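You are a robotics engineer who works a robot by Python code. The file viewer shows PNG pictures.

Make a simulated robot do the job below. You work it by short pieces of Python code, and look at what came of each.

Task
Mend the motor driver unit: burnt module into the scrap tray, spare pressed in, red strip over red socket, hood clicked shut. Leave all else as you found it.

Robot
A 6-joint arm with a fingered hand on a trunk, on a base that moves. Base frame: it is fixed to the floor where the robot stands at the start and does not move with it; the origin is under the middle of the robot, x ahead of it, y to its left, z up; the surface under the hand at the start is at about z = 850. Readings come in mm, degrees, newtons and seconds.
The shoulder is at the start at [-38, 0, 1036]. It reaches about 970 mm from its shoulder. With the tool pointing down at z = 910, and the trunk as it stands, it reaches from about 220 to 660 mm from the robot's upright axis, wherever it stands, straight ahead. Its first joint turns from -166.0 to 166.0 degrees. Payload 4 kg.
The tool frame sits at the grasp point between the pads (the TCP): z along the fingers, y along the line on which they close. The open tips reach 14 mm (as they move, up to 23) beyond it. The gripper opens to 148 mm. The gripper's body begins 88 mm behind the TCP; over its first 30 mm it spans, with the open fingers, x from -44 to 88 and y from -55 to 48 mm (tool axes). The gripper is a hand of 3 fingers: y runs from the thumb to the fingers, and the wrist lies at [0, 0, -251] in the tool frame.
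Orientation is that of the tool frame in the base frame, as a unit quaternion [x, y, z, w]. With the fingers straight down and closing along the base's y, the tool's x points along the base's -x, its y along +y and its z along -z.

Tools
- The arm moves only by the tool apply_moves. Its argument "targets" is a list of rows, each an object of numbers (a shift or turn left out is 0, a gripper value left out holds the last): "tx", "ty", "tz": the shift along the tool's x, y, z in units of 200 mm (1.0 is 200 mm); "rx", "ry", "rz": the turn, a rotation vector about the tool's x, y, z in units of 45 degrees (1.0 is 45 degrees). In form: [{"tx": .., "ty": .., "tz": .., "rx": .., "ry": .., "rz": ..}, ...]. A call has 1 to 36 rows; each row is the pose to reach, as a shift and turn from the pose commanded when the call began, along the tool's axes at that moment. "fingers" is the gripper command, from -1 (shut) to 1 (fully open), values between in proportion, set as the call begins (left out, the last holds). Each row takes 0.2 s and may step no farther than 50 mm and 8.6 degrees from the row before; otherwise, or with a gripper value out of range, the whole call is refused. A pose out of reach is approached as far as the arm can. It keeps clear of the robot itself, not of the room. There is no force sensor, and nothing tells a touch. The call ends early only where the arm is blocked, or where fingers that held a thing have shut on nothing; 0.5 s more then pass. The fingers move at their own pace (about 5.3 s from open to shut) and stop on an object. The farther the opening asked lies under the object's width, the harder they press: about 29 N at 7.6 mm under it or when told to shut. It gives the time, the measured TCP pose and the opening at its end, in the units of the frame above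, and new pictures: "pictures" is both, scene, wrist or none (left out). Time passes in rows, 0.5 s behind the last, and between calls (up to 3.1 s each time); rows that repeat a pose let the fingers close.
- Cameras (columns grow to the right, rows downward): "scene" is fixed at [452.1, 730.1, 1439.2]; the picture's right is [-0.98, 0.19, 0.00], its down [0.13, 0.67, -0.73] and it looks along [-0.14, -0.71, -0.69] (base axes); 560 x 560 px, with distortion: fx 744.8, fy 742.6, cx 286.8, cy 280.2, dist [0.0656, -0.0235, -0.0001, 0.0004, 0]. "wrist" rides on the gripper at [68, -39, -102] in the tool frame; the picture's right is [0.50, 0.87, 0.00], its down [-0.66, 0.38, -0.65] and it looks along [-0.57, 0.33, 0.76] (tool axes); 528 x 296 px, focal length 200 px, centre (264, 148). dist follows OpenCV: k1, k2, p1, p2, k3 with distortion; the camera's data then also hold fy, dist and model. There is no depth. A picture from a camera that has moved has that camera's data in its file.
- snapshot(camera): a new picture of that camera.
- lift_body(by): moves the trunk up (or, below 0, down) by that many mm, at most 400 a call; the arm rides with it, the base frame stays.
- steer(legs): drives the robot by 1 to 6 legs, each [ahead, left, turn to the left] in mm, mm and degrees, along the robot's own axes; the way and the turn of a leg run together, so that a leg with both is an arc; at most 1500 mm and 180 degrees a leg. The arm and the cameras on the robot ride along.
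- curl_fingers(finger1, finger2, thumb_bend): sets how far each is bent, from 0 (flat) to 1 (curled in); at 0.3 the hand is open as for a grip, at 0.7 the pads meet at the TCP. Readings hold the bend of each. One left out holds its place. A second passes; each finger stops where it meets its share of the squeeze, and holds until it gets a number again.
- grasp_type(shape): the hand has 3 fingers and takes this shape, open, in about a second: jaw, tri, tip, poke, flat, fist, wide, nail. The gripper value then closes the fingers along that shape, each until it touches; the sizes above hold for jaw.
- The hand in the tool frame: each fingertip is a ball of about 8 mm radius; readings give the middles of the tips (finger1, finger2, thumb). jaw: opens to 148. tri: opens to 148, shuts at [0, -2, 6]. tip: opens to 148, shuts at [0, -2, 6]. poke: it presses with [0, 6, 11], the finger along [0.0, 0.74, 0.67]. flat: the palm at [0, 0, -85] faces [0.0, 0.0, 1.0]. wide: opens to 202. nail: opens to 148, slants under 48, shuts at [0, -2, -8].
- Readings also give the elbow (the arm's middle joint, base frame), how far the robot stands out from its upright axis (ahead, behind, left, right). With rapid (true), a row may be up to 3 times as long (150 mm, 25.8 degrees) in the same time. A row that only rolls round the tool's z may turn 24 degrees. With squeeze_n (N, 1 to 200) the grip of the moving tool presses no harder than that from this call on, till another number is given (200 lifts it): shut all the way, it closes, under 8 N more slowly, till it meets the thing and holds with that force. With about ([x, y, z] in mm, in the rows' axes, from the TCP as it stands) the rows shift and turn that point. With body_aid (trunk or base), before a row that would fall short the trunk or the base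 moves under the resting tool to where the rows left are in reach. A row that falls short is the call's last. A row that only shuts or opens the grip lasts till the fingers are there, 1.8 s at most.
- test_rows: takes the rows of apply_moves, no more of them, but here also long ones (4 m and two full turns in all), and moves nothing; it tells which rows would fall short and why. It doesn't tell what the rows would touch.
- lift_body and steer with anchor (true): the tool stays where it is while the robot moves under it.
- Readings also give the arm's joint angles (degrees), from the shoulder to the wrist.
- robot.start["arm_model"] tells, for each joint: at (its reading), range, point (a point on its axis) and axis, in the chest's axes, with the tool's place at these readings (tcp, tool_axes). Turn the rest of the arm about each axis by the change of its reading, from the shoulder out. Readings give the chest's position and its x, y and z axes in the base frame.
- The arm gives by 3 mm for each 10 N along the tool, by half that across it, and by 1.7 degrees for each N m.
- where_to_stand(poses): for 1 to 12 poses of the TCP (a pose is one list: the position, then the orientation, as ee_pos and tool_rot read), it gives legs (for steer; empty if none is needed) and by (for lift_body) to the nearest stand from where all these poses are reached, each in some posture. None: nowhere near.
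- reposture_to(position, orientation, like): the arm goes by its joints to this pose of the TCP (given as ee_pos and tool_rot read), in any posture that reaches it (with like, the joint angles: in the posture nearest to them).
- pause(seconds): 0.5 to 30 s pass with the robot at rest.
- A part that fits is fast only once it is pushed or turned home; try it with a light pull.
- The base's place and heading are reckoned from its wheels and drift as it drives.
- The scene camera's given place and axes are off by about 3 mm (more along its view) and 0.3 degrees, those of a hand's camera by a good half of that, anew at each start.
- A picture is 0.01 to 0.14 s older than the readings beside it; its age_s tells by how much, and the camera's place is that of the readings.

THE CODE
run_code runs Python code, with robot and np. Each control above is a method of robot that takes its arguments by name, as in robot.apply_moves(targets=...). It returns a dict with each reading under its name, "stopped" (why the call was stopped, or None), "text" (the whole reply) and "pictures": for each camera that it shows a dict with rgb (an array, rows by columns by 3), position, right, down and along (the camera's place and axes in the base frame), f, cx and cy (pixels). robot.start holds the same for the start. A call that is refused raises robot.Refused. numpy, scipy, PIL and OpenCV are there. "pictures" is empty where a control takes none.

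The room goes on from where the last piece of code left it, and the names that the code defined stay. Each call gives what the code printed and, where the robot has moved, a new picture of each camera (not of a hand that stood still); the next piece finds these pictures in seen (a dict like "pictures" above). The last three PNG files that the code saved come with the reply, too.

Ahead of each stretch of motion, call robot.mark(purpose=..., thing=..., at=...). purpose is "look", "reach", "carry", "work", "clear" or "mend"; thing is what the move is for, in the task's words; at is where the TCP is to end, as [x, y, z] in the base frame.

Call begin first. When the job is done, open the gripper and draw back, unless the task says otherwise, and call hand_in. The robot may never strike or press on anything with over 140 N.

Request:
begin()

```text
The code runs in /workdir/runs/start0.
time: 0.0
ee_pos: [387.7, -72.9, 1022.8]
tool_rot: [0.0, 1.0, 0.0, 0.0]
gripper_width: 147.9
shape: jaw
bend: [0.3, 0.3, 0.3]
fingertips: [[71.6, 40.0, 6.6], [-71.4, 41.2, 5.6], [0.6, -82.6, 5.9]]
joint angles: [11.0, 0.3, 0.0, 106.4, 2.3, 63.0, -101.9]
elbow: [68.4, -6.2, 1396.1]
trunk travel left (down, up): [-187.0, 130.0]
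robot x, y, heading: [2.5, 3.2, 0.1]
stands out: [470.0, 311.0, 341.0, 260.0]
chest position: [-67.4, 0.7, 1042.1]
chest axes: [[0.983, 0.0, -0.1835], [0.0, 1.0, 0.0], [0.1835, 0.0, 0.983]]
at 0 s; pictures: scene, wrist
```

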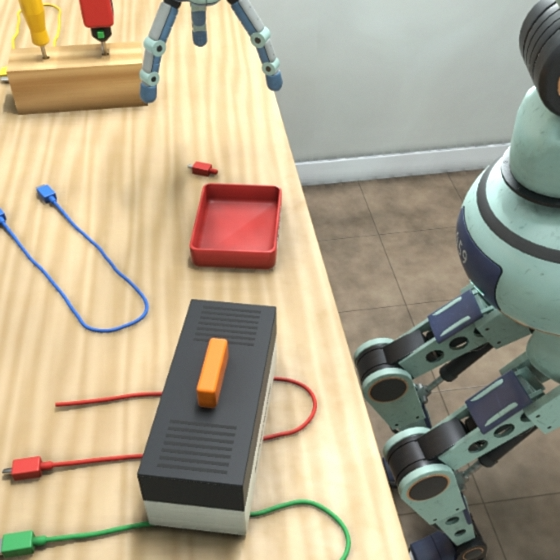

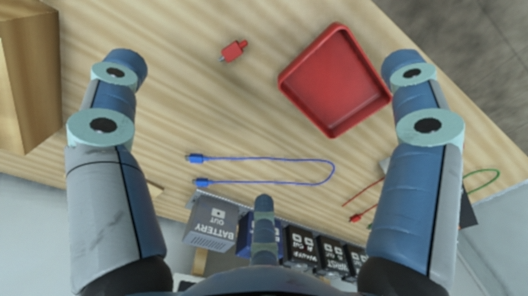

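```python
from PIL import Image
import cv2
S=robot.start
print(S.keys())
for k,v in S.items():
    if k not in('pictures',): print(k,v)
for c,p in S['pictures'].items():
    print(c,{k:v for k,v in p.items() if k!='rgb'})
def sv(p,name,sc=2,box=None):
    im=Image.fromarray(p['rgb'])
    if box: im=im.crop(box)
    im=im.resize((int(im.width*sc),int(im.height*sc)),Image.BICUBIC); im.save(name)
sv(S['pictures']['scene'],'s.png',2)
sv(S['pictures']['wrist'],'w.png',3)
```

```text
dict_keys(['stopped', 'text', 'time', 'ee_pos', 'tool_rot', 'gripper_width', 'shape', 'bend', 'fingertips', 'joint angles', 'elbow', 'trunk travel left (down, up)', 'robot x, y, heading', 'stands out', 'chest position', 'chest axes', 'pictures', 'arm_model'])
stopped None
text time: 0.0
ee_pos: [387.7, -72.9, 1022.8]
tool_rot: [0.0, 1.0, 0.0, 0.0]
gripper_width: 147.9
shape: jaw
bend: [0.3, 0.3, 0.3]
fingertips: [[71.6, 40.0, 6.6], [-71.4, 41.2, 5.6], [0.6, -82.6, 5.9]]
joint angles: [11.0, 0.3, 0.0, 106.4, 2.3, 63.0, -101.9]
elbow: [68.4, -6.2, 1396.1]
trunk travel left (down, up): [-187.0, 130.0]
robot x, y, heading: [2.5, 3.2, 0.1]
stands out: [470.0, 311.0, 341.0, 260.0]
chest position: [-67.4, 0.7, 1042.1]
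chest axes: [[0.983, 0.0, -0.1835], [0.0, 1.0, 0.0], [0.1835, 0.0, 0.983]]
time 0.0
ee_pos [387.7, -72.9, 1022.8]
tool_rot [0.0, 1.0, 0.0, 0.0]
gripper_width 147.9
shape jaw
bend [0.3, 0.3, 0.3]
fingertips [[71.6, 40.0, 6.6], [-71.4, 41.2, 5.6], [0.6, -82.6, 5.9]]
joint angles [11.0, 0.3, 0.0, 106.4, 2.3, 63.0, -101.9]
elbow [68.4, -6.2, 1396.1]
trunk travel left (down, up) [-187.0, 130.0]
robot x, y, heading [2.5, 3.2, 0.1]
stands out [470.0, 311.0, 341.0, 260.0]
chest position [-67.4, 0.7, 1042.1]
chest axes [[0.983, 0.0, -0.1835], [0.0, 1.0, 0.0], [0.1835, 0.0, 0.983]]
arm_model {'at': [11.02, 0.28, 0.0, 106.39, 2.26, 62.96, -101.86], 'range': [[-164.0, 164.0], [-84.0, 118.0], [0.0, 0.0], [2.0, 147.0], [-164.0, 164.0], [-115.0, 115.0], [-172.0, 172.0]], 'point': [[30.0, 0.0, -167.5], [30.0, 0.0, 0.0], [30.5, -0.1, 112.3], [69.1, -7.6, 374.2], [183.8, -29.9, 378.9], [404.8, -73.0, 311.5], [417.6, -73.0, 242.7]], 'axis': [[0.0, 0.0, -1.0], [0.1911, 0.9816, 0.0], [0.0, 0.0, 0.0], [0.1911, 0.9816, 0.0], [0.9403, -0.1831, -0.2868], [0.2021, 0.9786, 0.0377], [0.1836, 0.0, -0.983]], 'slides': [False, False, False, False, False, False, False], 'tcp': [450.8, -73.0, 65.1], 'tool_axes': [[-0.983, 0.0, -0.1836], [0.0, 1.0, 0.0], [0.1836, 0.0, -0.983]]}
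scene {'position': array([ 452.1,  730.1, 1439.2]), 'right': array([-0.9815,  0.1912,  0.    ]), 'down': array([ 0.131 ,  0.6726, -0.7283]), 'along': array([-0.1393, -0.7149, -0.6852]), 'f': 744.8, 'cx': 286.8, 'cy': 280.2, 'fy': 742.6, 'dist': array([ 0.0656, -0.0235, -0.0001,  0.0004,  0.    ]), 'model': 'radial', 'age_s': 0.079}
wrist {'position': array([ 319.7, -112.3, 1124.1]), 'right': array([-4.999e-01,  8.660e-01, -3.000e-04]), 'down': array([0.6536, 0.3776, 0.656 ]), 'along': array([ 0.5682,  0.3277, -0.7548]), 'f': 200.2, 'cx': 264.0, 'cy': 148.0, 'age_s': 0.069}
at 0 s; pictures: s.png, w.png
```

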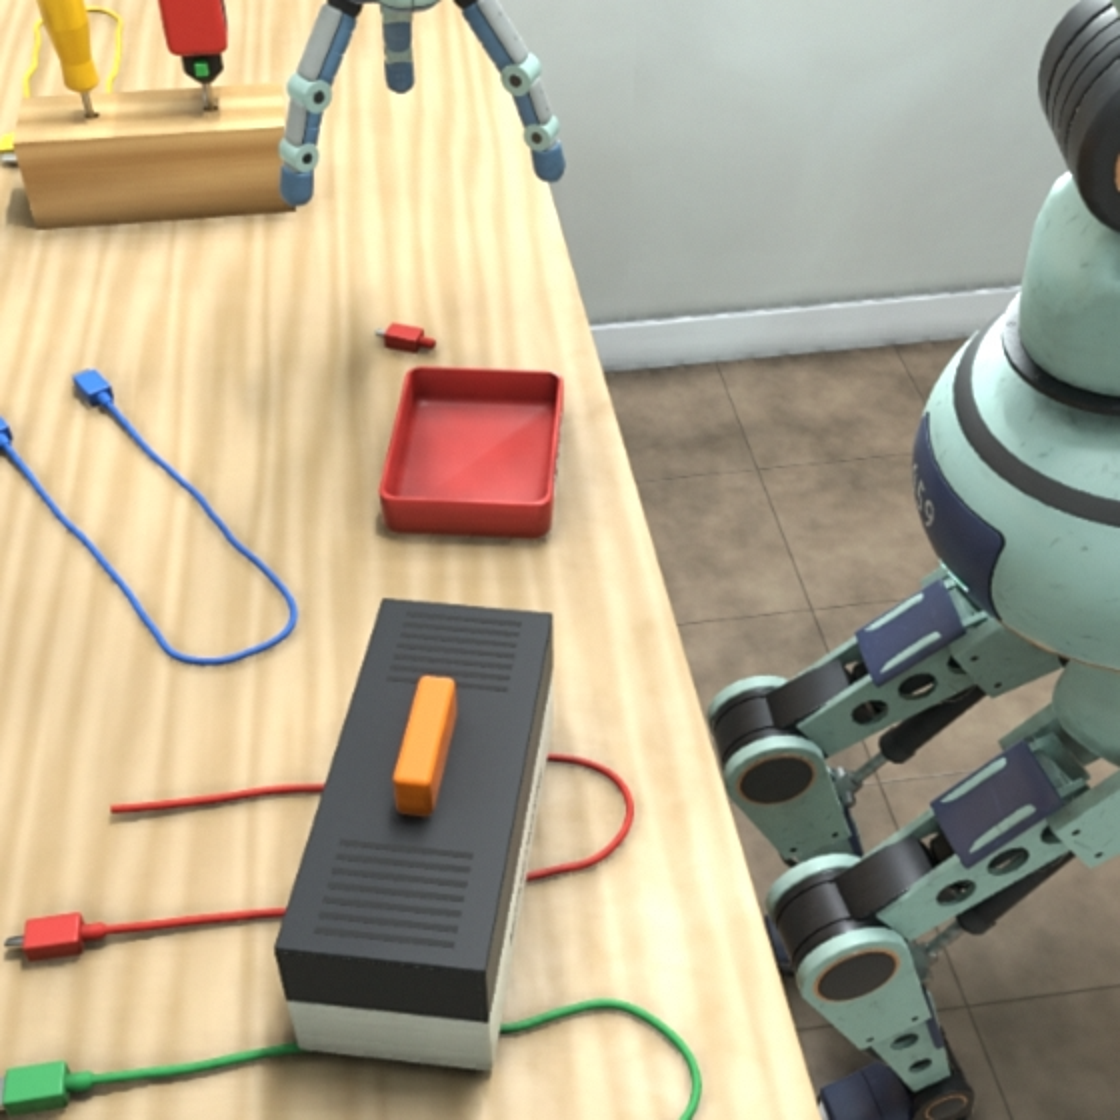

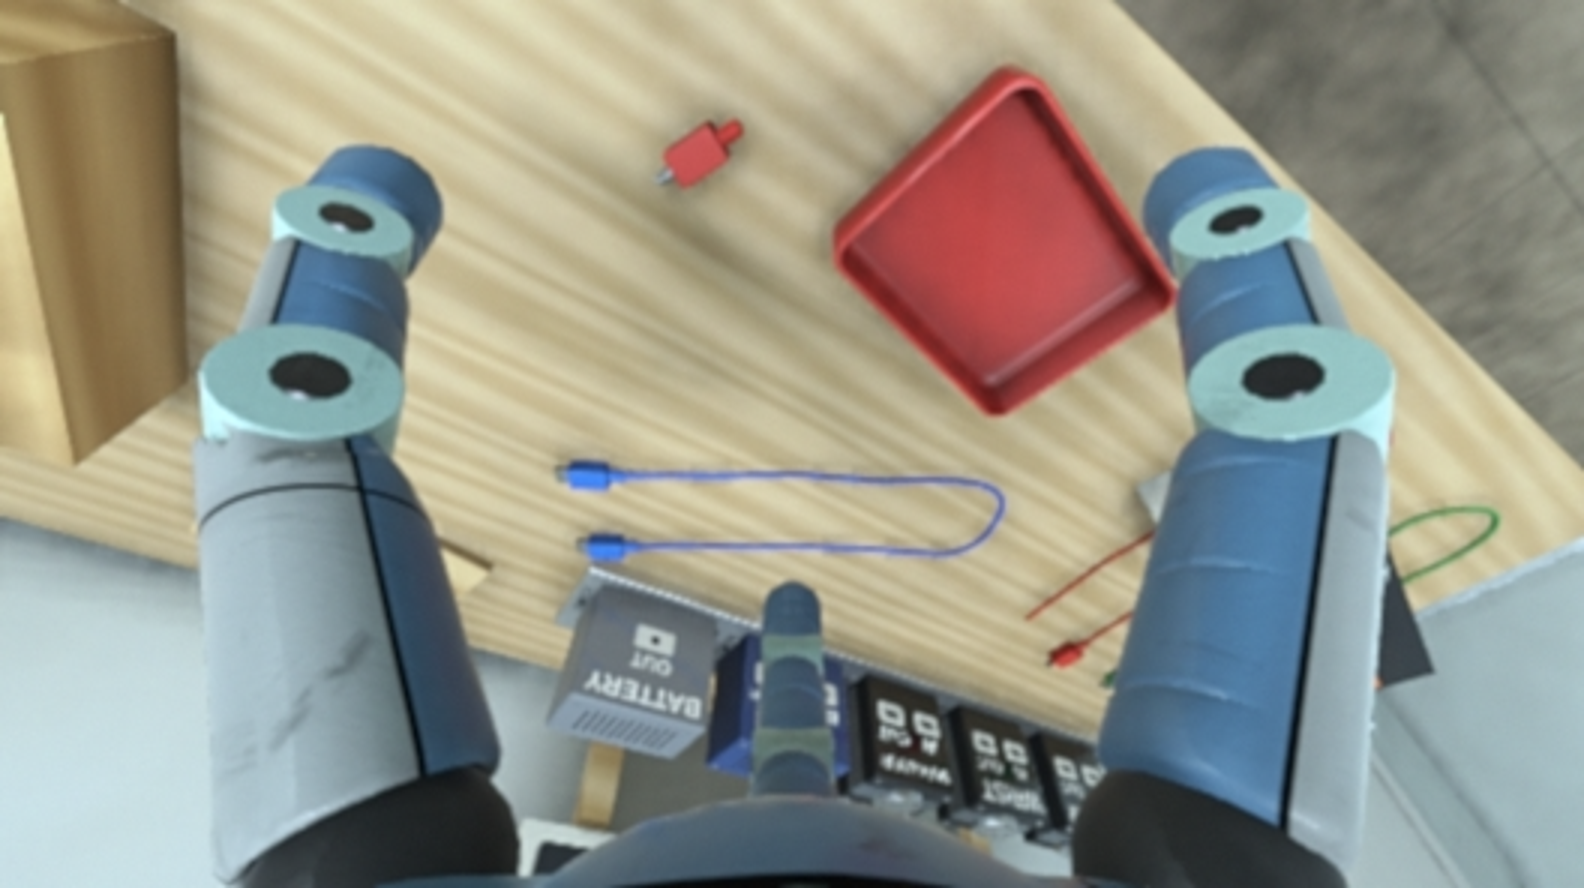

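```python
from scipy.spatial.transform import Rotation as R
np.set_printoptions(precision=1,suppress=True,linewidth=150)
def ray(p,u,v):
    fx=p['f'];fy=p.get('fy',fx)
    if 'dist' in p:
        K=np.array([[fx,0,p['cx']],[0,fy,p['cy']],[0,0,1.]])
        x,y=cv2.undistortPoints(np.array([[[u,v]]],float),K,np.array(p['dist'],float))[0,0]
    else: x=(u-p['cx'])/fx;y=(v-p['cy'])/fy
    d=np.array(p['along'])+x*np.array(p['right'])+y*np.array(p['down'])
    return np.array(p['position'],float),d/np.linalg.norm(d)
def onz(p,u,v,z):
    o,d=ray(p,u,v);return o+d*(z-o[2])/d[2]
def proj(p,X):
    X=np.atleast_2d(np.array(X,float))-np.array(p['position'])
    x=X@np.array(p['right']);y=X@np.array(p['down']);z=X@np.array(p['along'])
    x=x/z;y=y/z
    if 'dist' in p:
        k1,k2,p1,p2,k3=p['dist'];r2=x*x+y*y;f=1+k1*r2+k2*r2**2+k3*r2**3
        x,y=x*f+2*p1*x*y+p2*(r2+2*x*x),y*f+p1*(r2+2*y*y)+2*p2*x*y
    return np.stack([p['f']*x+p['cx'],p.get('fy',p['f'])*y+p['cy']],1)
def tri(obs):
    A=np.zeros((3,3));b=np.zeros(3);rs=[ray(*o) for o in obs]
    for o,d in rs:
        M=np.eye(3)-np.outer(d,d);A+=M;b+=M@o
    X=np.linalg.solve(A,b)
    return X,[round(float(np.linalg.norm(np.cross(X-o,d))),1) for o,d in rs]
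s0=S['pictures']['scene'];w0=S['pictures']['wrist']
print('red plug',tri([(s0,202,168),(w0,232,51)]))
print('blue plug',tri([(s0,46,192),(w0,196,158)]))
print('red cable end',tri([(s0,56,405),(w0,342.5,206)]))
print('tray corners')
for a,b in[((204,185),(279,80)),((281,187),(339,23)),((191,248),(333,138)),((275,252),(392,99))]:
    print(tri([(s0,*a),(w0,*b)]))
for n,(u,v) in dict(bl=(150,525),br=(246,535)).items(): print(n,onz(s0,u,v,850))
for z in (900,910,920,930):
    print(z,[onz(s0,u,v,z) for u,v in[(138,474),(243,484),(276,307),(191.5,299.5)]])
sv(s0,'s.png',4,(110,280,330,560))
```

```text
red plug (array([ 402.8, -111.2,  860.8]), [1.7, 1.7])
blue plug (array([605.1, -93.8, 859.8]), [2.4, 2.4])
red cable end (array([584.7, 253.7, 858. ]), [0.4, 0.4])
tray corners
(array([402.7, -46.6, 877.9]), [5.1, 5.1])
(array([313.3, -24.7, 879.4]), [0.7, 0.7])
(array([434. ,  75. , 881.1]), [2.1, 2.1])
(array([343. ,  98. , 880.2]), [0.3, 0.3])
bl [504.6 392.  850. ]
br [426.1 416.8 850. ]
900 [array([507.3, 373.2, 900. ]), array([424. , 399.3, 900. ]), array([360.9, 204.6, 900. ]), array([444.1, 177.3, 900. ])]
910 [array([506.3, 379.9, 910. ]), array([424.5, 405.4, 910. ]), array([362.6, 214.3, 910. ]), array([444.3, 187.5, 910. ])]
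920 [array([505.3, 386.5, 920. ]), array([425.1, 411.6, 920. ]), array([364.3, 224.1, 920. ]), array([444.4, 197.8, 920. ])]
930 [array([504.3, 393.1, 930. ]), array([425.6, 417.7, 930. ]), array([366. , 233.8, 930. ]), array([444.6, 208.1, 930. ])]
at 0 s; pictures: s.png
```

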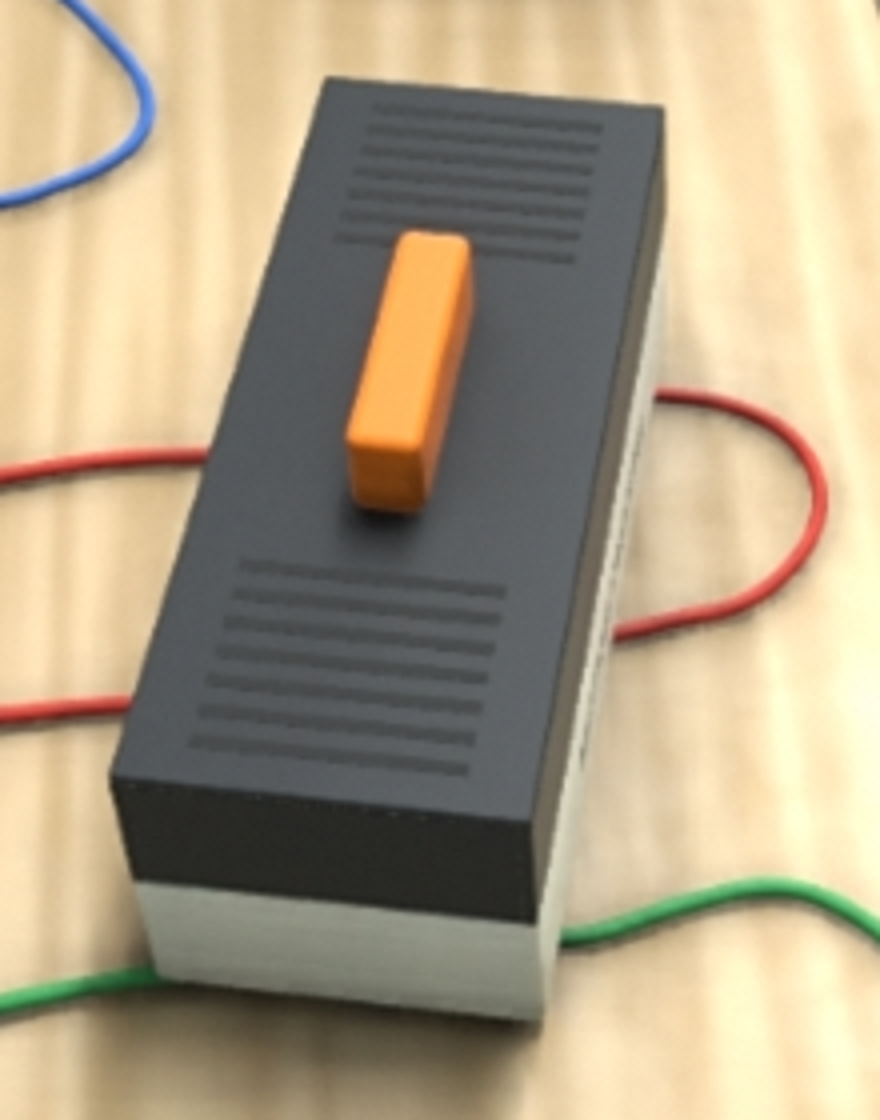

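```python
def c4(u,v): return (110+(u+.5)/4-.5,280+(v+.5)/4-.5)
print('hb',[onz(s0,*c4(*q),932) for q in[(352,508),(421,513)]])
for z in(950,955,960): print(z,[onz(s0,*c4(*q),z) for q in[(347,441),(422,447),(471,236),(399,231)]])
for z in(850,855,860): print(z,[onz(s0,*c4(*q),z) for q in[(159,980),(541,1021)]])
for z in(890,895,900): print(z,[onz(s0,*c4(*q),z) for q in[(135,882),(536,925)]])
for z in(930,935): print(z,[onz(s0,*c4(*q),z) for q in[(110,775),(531,822),(665,106),(326,77)]])
def Rdown(yaw): # yaw: turn about base z from the start orientation
    return R.from_euler('z',yaw,degrees=True)*R.from_quat([0,1,0,0])
cmd={'p':np.array(S['ee_pos'],float),'R':R.from_quat(S['tool_rot'])}
LOG=[]
def mkrows(poses):
    rows=[]
    for p,Rr in poses:
        t=cmd['R'].inv().apply(np.array(p)-cmd['p'])/200
        r=np.degrees((cmd['R'].inv()*Rr).as_rotvec())/45
        rows.append(dict(tx=float(t[0]),ty=float(t[1]),tz=float(t[2]),rx=float(r[0]),ry=float(r[1]),rz=float(r[2])))
    return rows
def path(wps,step=40,astep=7.5,rad=30,ease=True,nmin=1):
    # wps: list of (pos,Rot); corners rounded; returns poses
    P=[cmd['p']]+[np.array(w[0],float) for w in wps];Q=[cmd['R']]+[w[1] for w in wps]
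    pts=[];rv=[]
    V=[np.degrees((Q[0].inv()*q).as_rotvec()) for q in Q]
    X=[np.r_[p,v*step/astep] for p,v in zip(P,V)]
    D=[X[0]]
    for i in range(1,len(X)-1):
        la=np.linalg.norm(P[i]-P[i-1]);lb=np.linalg.norm(P[i+1]-P[i])
        a=X[i]+(X[i-1]-X[i])*min(.5,rad/max(la,1e-6));b=X[i]+(X[i+1]-X[i])*min(.5,rad/max(lb,1e-6))
        for t in np.linspace(0,1,12): D.append((1-t)**2*a+2*t*(1-t)*X[i]+t*t*b)
    D.append(X[-1]);D=np.array(D);d=np.diff(D,axis=0)
    s=np.r_[0,np.cumsum(np.maximum(np.linalg.norm(d[:,:3],axis=1),np.linalg.norm(d[:,3:],axis=1))+1e-9)]
    L=s[-1];n=max(nmin,int(np.ceil(L/step)))
    while True:
        w=np.ones(n)
        if ease and n>=3: w[0]=.55;w[-1]=.45
        if ease and n>=6: w[1]=.9;w[-2]=.8
        if L*w.max()/w.sum()<=step+1e-6:break
        n+=1
    ss=np.cumsum(w)/w.sum()*L
    out=[]
    for u in ss:
        x=np.array([np.interp(u,s,D[:,k]) for k in range(6)])
        out.append((x[:3],Q[0]*R.from_rotvec(np.radians(x[3:]*astep/step))))
    return out
def fv(w): return float(np.clip(w/148*2-1,-1,1))
def show(r):
    e=(R.from_quat(r['tool_rot'])*cmd['R'].inv()).as_rotvec()
    print('t',r['time'],'stopped',r['stopped'],'pos',r['ee_pos'],'cmd',cmd['p'],'roterr',np.degrees(e),'w',r['gripper_width'],'bend',r['bend'],'tips',r['fingertips'],'j',r['joint angles'],'base',r['robot x, y, heading'])
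def run(poses,pictures='both',**kw):
    r=robot.apply_moves(targets=mkrows(poses),pictures=pictures,**kw)
    cmd['p']=np.array(poses[-1][0],float);cmd['R']=poses[-1][1]
    LOG.append(r);show(r)
    if r['stopped']: print(r['text'])
    return r
ps=path([((410,120,1075),Rdown(36)),((430,314,1050),Rdown(72))])
print(len(ps));print(robot.test_rows(targets=mkrows(ps+[((430,314,945),Rdown(72))]))['text'])
```

```text
hb [array([452.2, 339.1, 932. ]), array([438.2, 343.2, 932. ])]
950 [array([451.4, 335.7, 950. ]), array([436.4, 340.3, 950. ]), array([418.7, 283.9, 950. ]), array([434.1, 279.3, 950. ])]
955 [array([451.4, 339.7, 955. ]), array([436.6, 344.2, 955. ]), array([419. , 288.4, 955. ]), array([434.3, 283.9, 955. ])]
960 [array([451.4, 343.8, 960. ]), array([436.7, 348.2, 960. ]), array([419.3, 293. , 960. ]), array([434.5, 288.5, 960. ])]
850 [array([505.1, 391.5, 850. ]), array([427. , 416.5, 850. ])]
855 [array([504.7, 394.4, 855. ]), array([427.2, 419.2, 855. ])]
860 [array([504.2, 397.3, 860. ]), array([427.4, 421.9, 860. ])]
890 [array([505.1, 391.9, 890. ]), array([426.6, 417.3, 890. ])]
895 [array([504.7, 395. , 895. ]), array([426.8, 420.2, 895. ])]
900 [array([504.2, 398.1, 900. ]), array([427.1, 423. , 900. ])]
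930 [array([504.9, 392.4, 930. ]), array([426.2, 418.6, 930. ]), array([365.9, 232.7, 930. ]), array([444.8, 207.1, 930. ])]
935 [array([504.4, 395.7, 935. ]), array([426.4, 421.6, 935. ]), array([366.7, 237.5, 935. ]), array([444.9, 212.3, 935. ])]
12
every row is in reach
fingertips at the last pose, as now bent (base frame): [[369.0, 259.0, 939.0], [413.0, 394.0, 939.0], [508.0, 289.0, 939.0]]
at 0 s; pictures: scene, wrist
```

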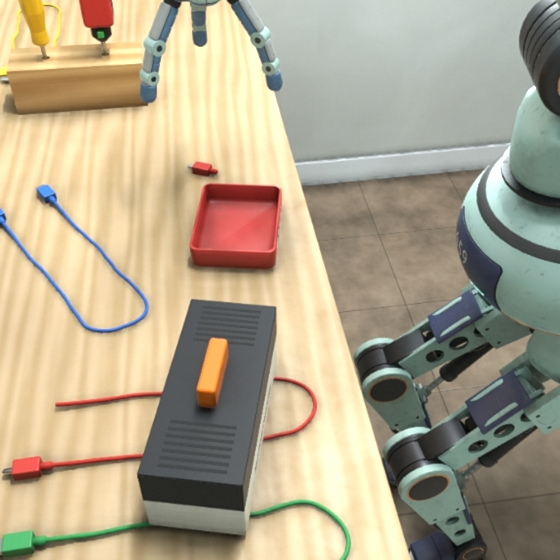

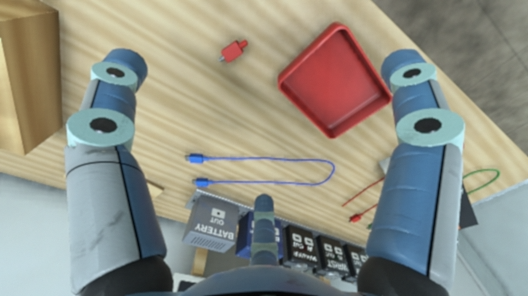

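```python
robot.mark(purpose="reach",thing="hood handle",at=[430,315,945])
r1=run(path([((418,190,1050),Rdown(55))]))
sv(r1['pictures']['wrist'],'w.png',3);sv(r1['pictures']['scene'],'s.png',2)
```

```text
t 2.4 stopped None pos [416.8, 191.0, 1049.5] cmd [ 418.  190. 1050.] roterr [ 0.1 -0.2 -0.2] w 147.9 bend [0.3, 0.3, 0.3] tips [[71.6, 40.0, 6.6], [-71.4, 41.2, 5.6], [0.6, -82.6, 5.9]] j [-25.6, 8.8, 0.0, 90.9, -4.8, 70.5, -118.0] base [2.5, 3.2, 0.1]
at 2 s; pictures: scene, wrist, w.png, s.png
```

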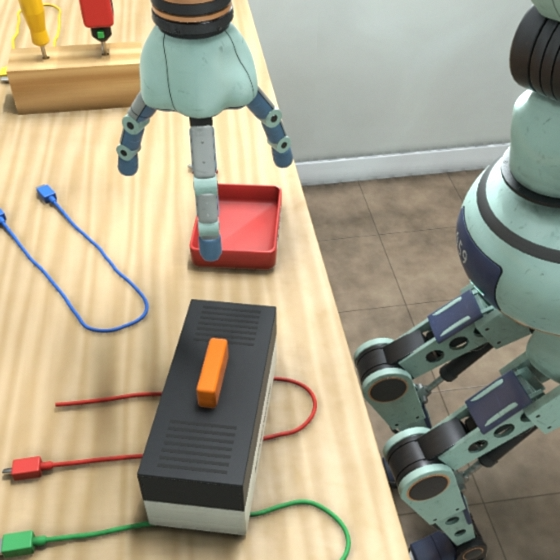

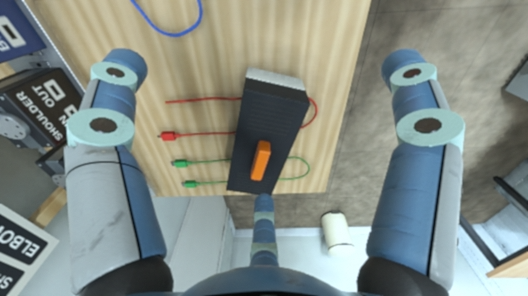

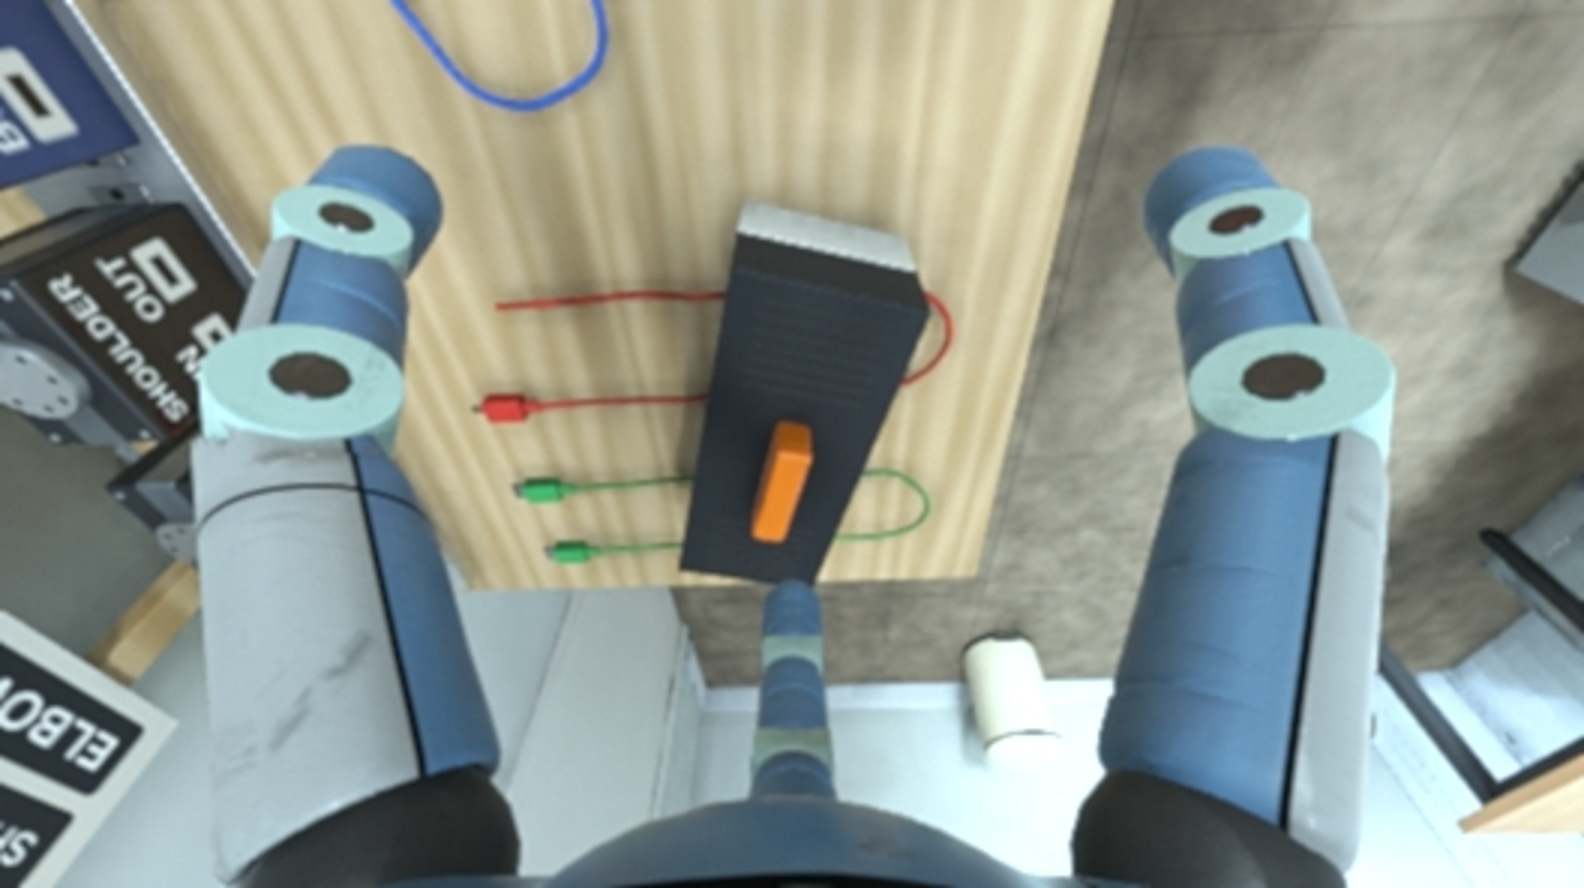

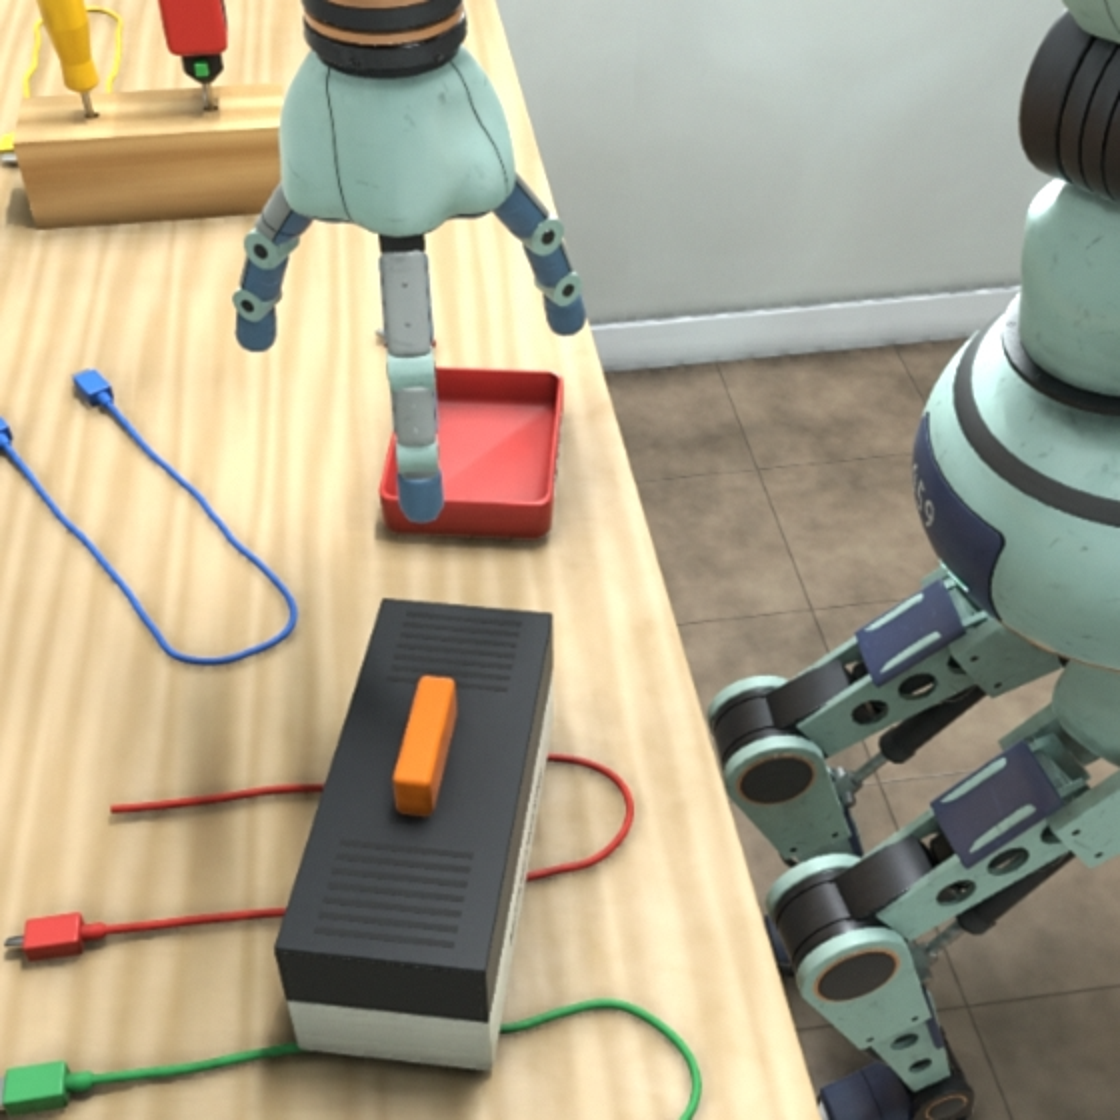

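```python
from PIL import ImageDraw
def zoom(p,name,box,sc,pts=None,grid=10,lines=None):
    im=Image.fromarray(p['rgb']).crop(box);im=im.resize((im.width*sc,im.height*sc),Image.BICUBIC)
    d=ImageDraw.Draw(im)
    T=lambda u,v:((u-box[0]+.5)*sc,(v-box[1]+.5)*sc)
    if grid:
        for u in range(-(-box[0]//grid)*grid,box[2],grid):
            x,_=T(u,0);d.line([(x,0),(x,8)],fill='white');d.text((x+2,8),str(u),fill='magenta')
        for v in range(-(-box[1]//grid)*grid,box[3],grid):
            _,y=T(0,v);d.line([(0,y),(8,y)],fill='white');d.text((10,y-5),str(v),fill='magenta')
    if pts is not None:
        for u,v in proj(p,pts):
            x,y=T(u,v);d.line([(x-5,y),(x+5,y)],fill='lime');d.line([(x,y-5),(x,y+5)],fill='lime')
    for L in (lines or []):
        q=proj(p,L);d.line([T(*a) for a in q],fill='cyan')
    im.save(name)
def tipsW(r): return np.array(r['ee_pos'])+R.from_quat(r['tool_rot']).apply(r['fingertips'])
w1=r1['pictures']['wrist'];s1=r1['pictures']['scene']
w3=lambda u,v:((u+.5)/3-.5,(v+.5)/3-.5)
print(tri([(s1,*c4(326,77)),(w1,*w3(733,270))]))
print(tri([(s1,*c4(665,106)),(w1,*w3(928,314))]))
print(tri([(s1,*c4(110,775)),(w1,*w3(681,570))]))
print(tri([(s1,*c4(347,441)),(w1,*w3(752,539))]))
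print(tri([(s1,*c4(422,447)),(w1,*w3(785,544))]))
print(tri([(s1,56,405),(w1,*w3(497,307))]))
H=[[451.4,339.7,955],[436.6,344.2,955],[419,288.4,955],[434.3,283.9,955],[504.9,392.4,930],[426.2,418.6,930],[365.9,232.7,930],[444.8,207.1,930],[365.9,232.7,850],[444.8,207.1,850],[365.9,232.7,890],[444.8,207.1,890]]
zoom(w1,'w.png',(200,55,340,205),7,H)
zoom(s1,'s.png',(100,110,310,280),5,tipsW(r1))
```

```text
(array([443.9, 211.3, 933.9]), [1.0, 1.0])
(array([367.1, 236.8, 934.1]), [0.5, 0.5])
(array([503.8, 394.5, 932.8]), [0.9, 0.9])
(array([451.7, 341.5, 957.2]), [0.3, 0.3])
(array([436.4, 346.3, 957.6]), [0.3, 0.3])
(array([584.6, 254.6, 859.2]), [0.2, 0.2])
at 2 s; pictures: w.png, s.png
```

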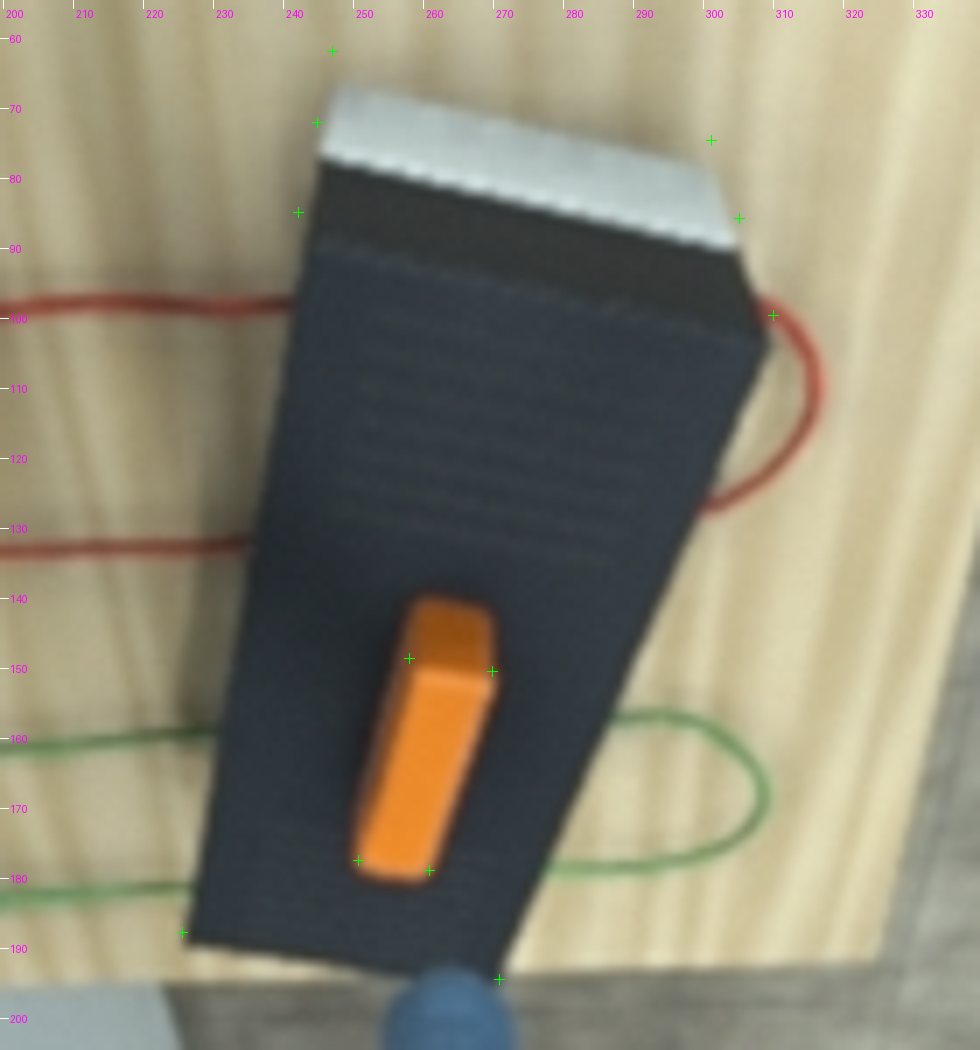

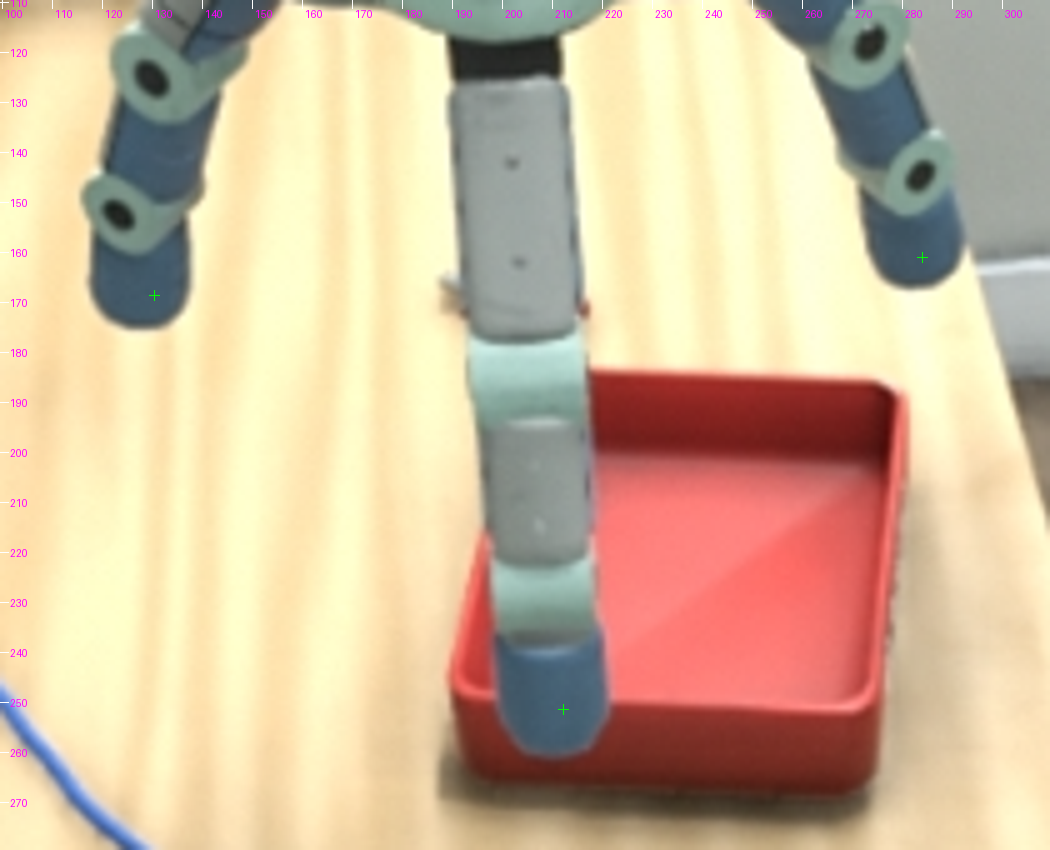

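```python
def ortho(p,z,x0,x1,y0,y1,sc):
    xs=np.arange(x1,x0,-1/sc);ys=np.arange(y1,y0,-1/sc)
    X,Y=np.meshgrid(xs,ys,indexing='ij');P=np.stack([X.ravel(),Y.ravel(),np.full(X.size,z)],1)
    q=proj(p,P);bad=(P-p['position'])@p['along']<10;q[bad]=-100
    m=q.reshape(*X.shape,2).astype(np.float32)
    im=Image.fromarray(cv2.remap(p['rgb'],m[...,0],m[...,1],cv2.INTER_CUBIC));d=ImageDraw.Draw(im)
    g=100 if sc<3 else 10
    for x in range(-(-x0//g)*g,x1,g): d.line([(0,(x1-x)*sc),(10,(x1-x)*sc)],fill='magenta');d.text((12,(x1-x)*sc-5),str(x),fill='magenta')
    for y in range(-(-y0//g)*g,y1,g): d.line([((y1-y)*sc,0),((y1-y)*sc,10)],fill='magenta');d.text(((y1-y)*sc,12),str(y),fill='magenta')
    return im
ims=[ortho(p,853,200,850,-550,650,1) for p in(s0,w0,w1)]
o=Image.new('RGB',(1200,1950))
for i,im in enumerate(ims):o.paste(im,(0,650*i))
o.save('o.png')
```

```text
at 2 s; pictures: o.png
```

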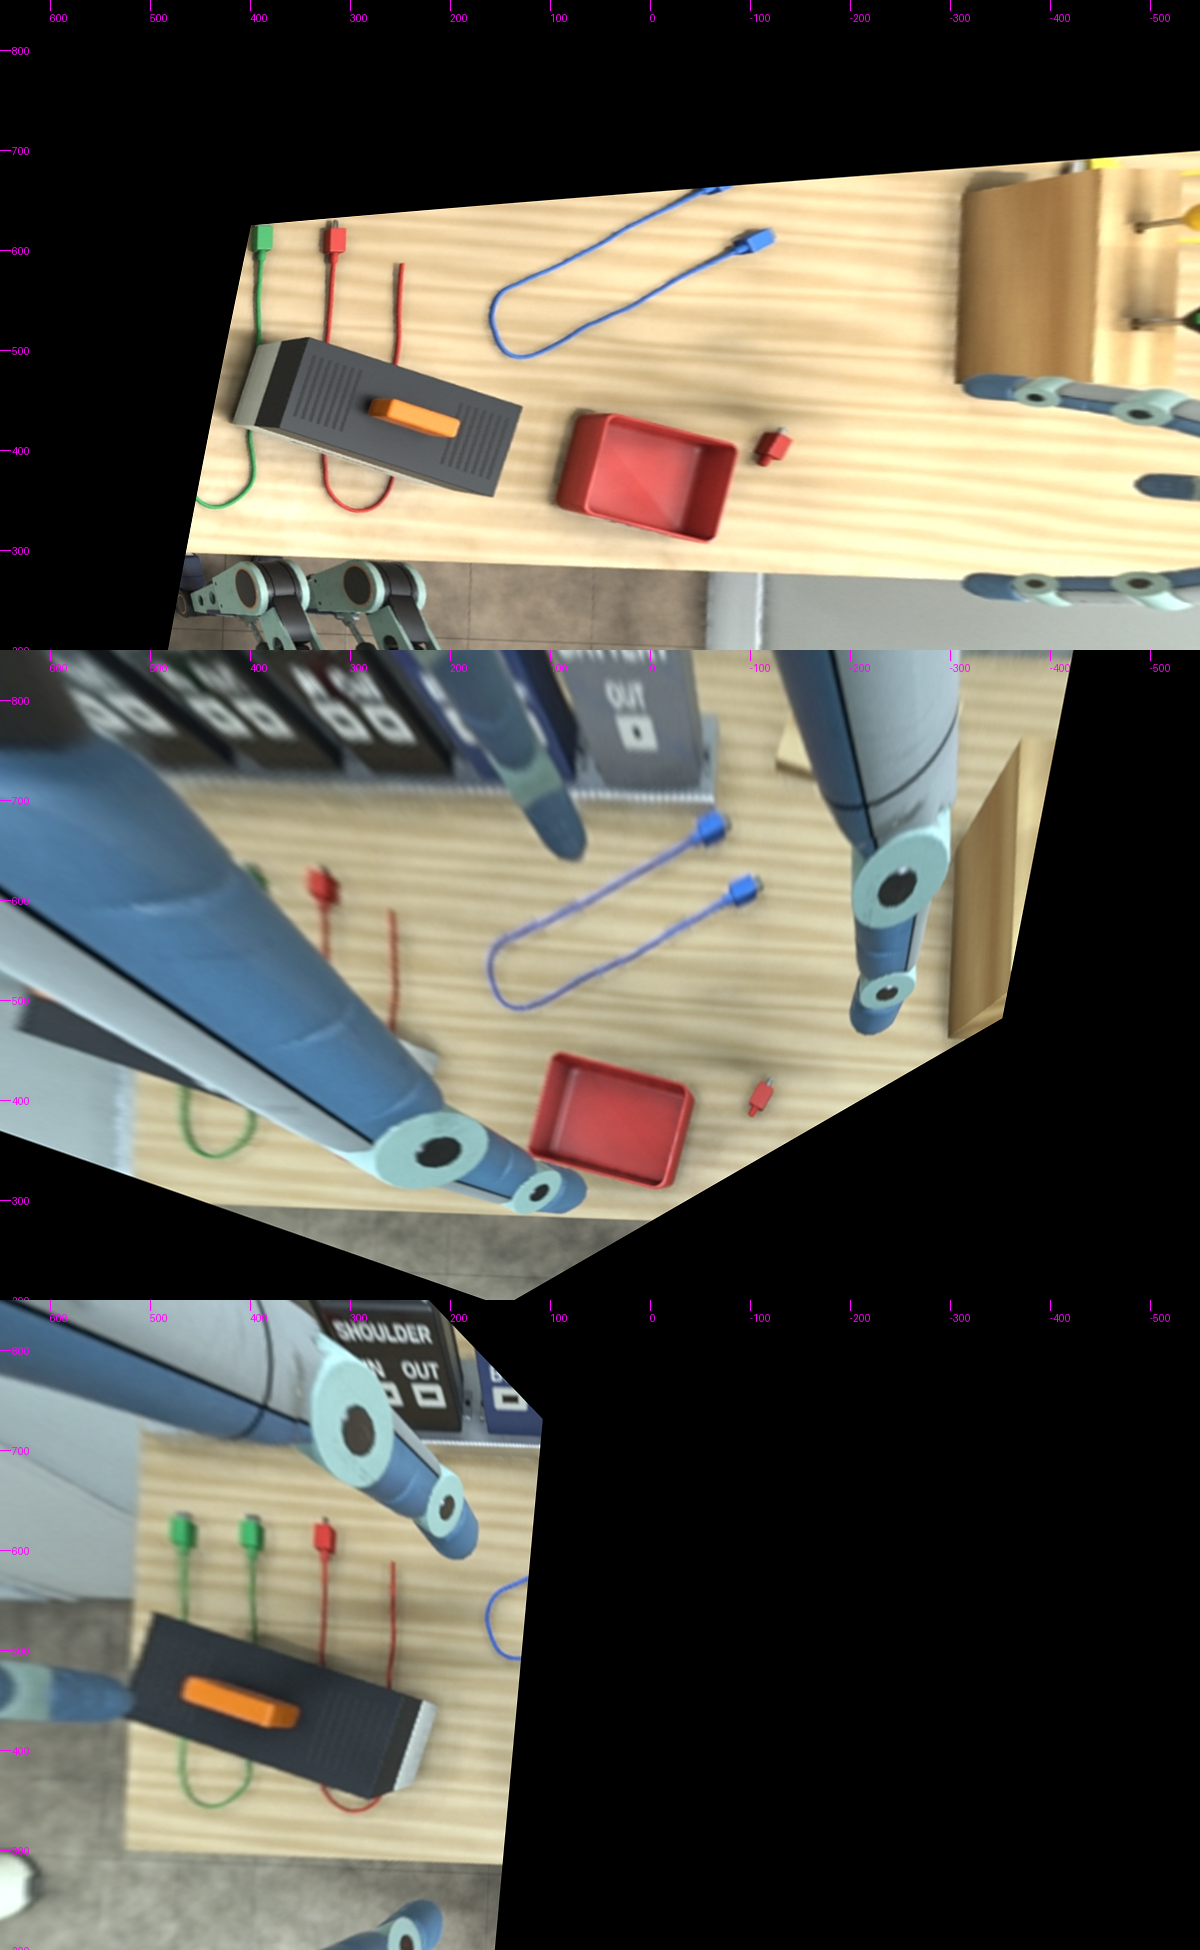

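```python
r2=run(path([((428,305,1030),Rdown(72)),((429.5,318,985),Rdown(72))],step=30),fingers=fv(66))
sv(r2['pictures']['wrist'],'w.png',3);sv(r2['pictures']['scene'],'s.png',2)
```

```text
t 4.2 stopped None pos [428.1, 318.0, 983.9] cmd [429.5 318.  985. ] roterr [-0.1 -0.1 -0.1] w 60.0 bend [0.57, 0.57, 0.53] tips [[29.3, 16.5, 4.2], [-28.7, 16.4, 4.9], [0.3, -37.7, 5.1]] j [-37.0, 23.3, 0.0, 80.7, -7.0, 67.6, -122.8] base [2.5, 3.2, 0.1]
at 4 s; pictures: scene, wrist, w.png, s.png
```

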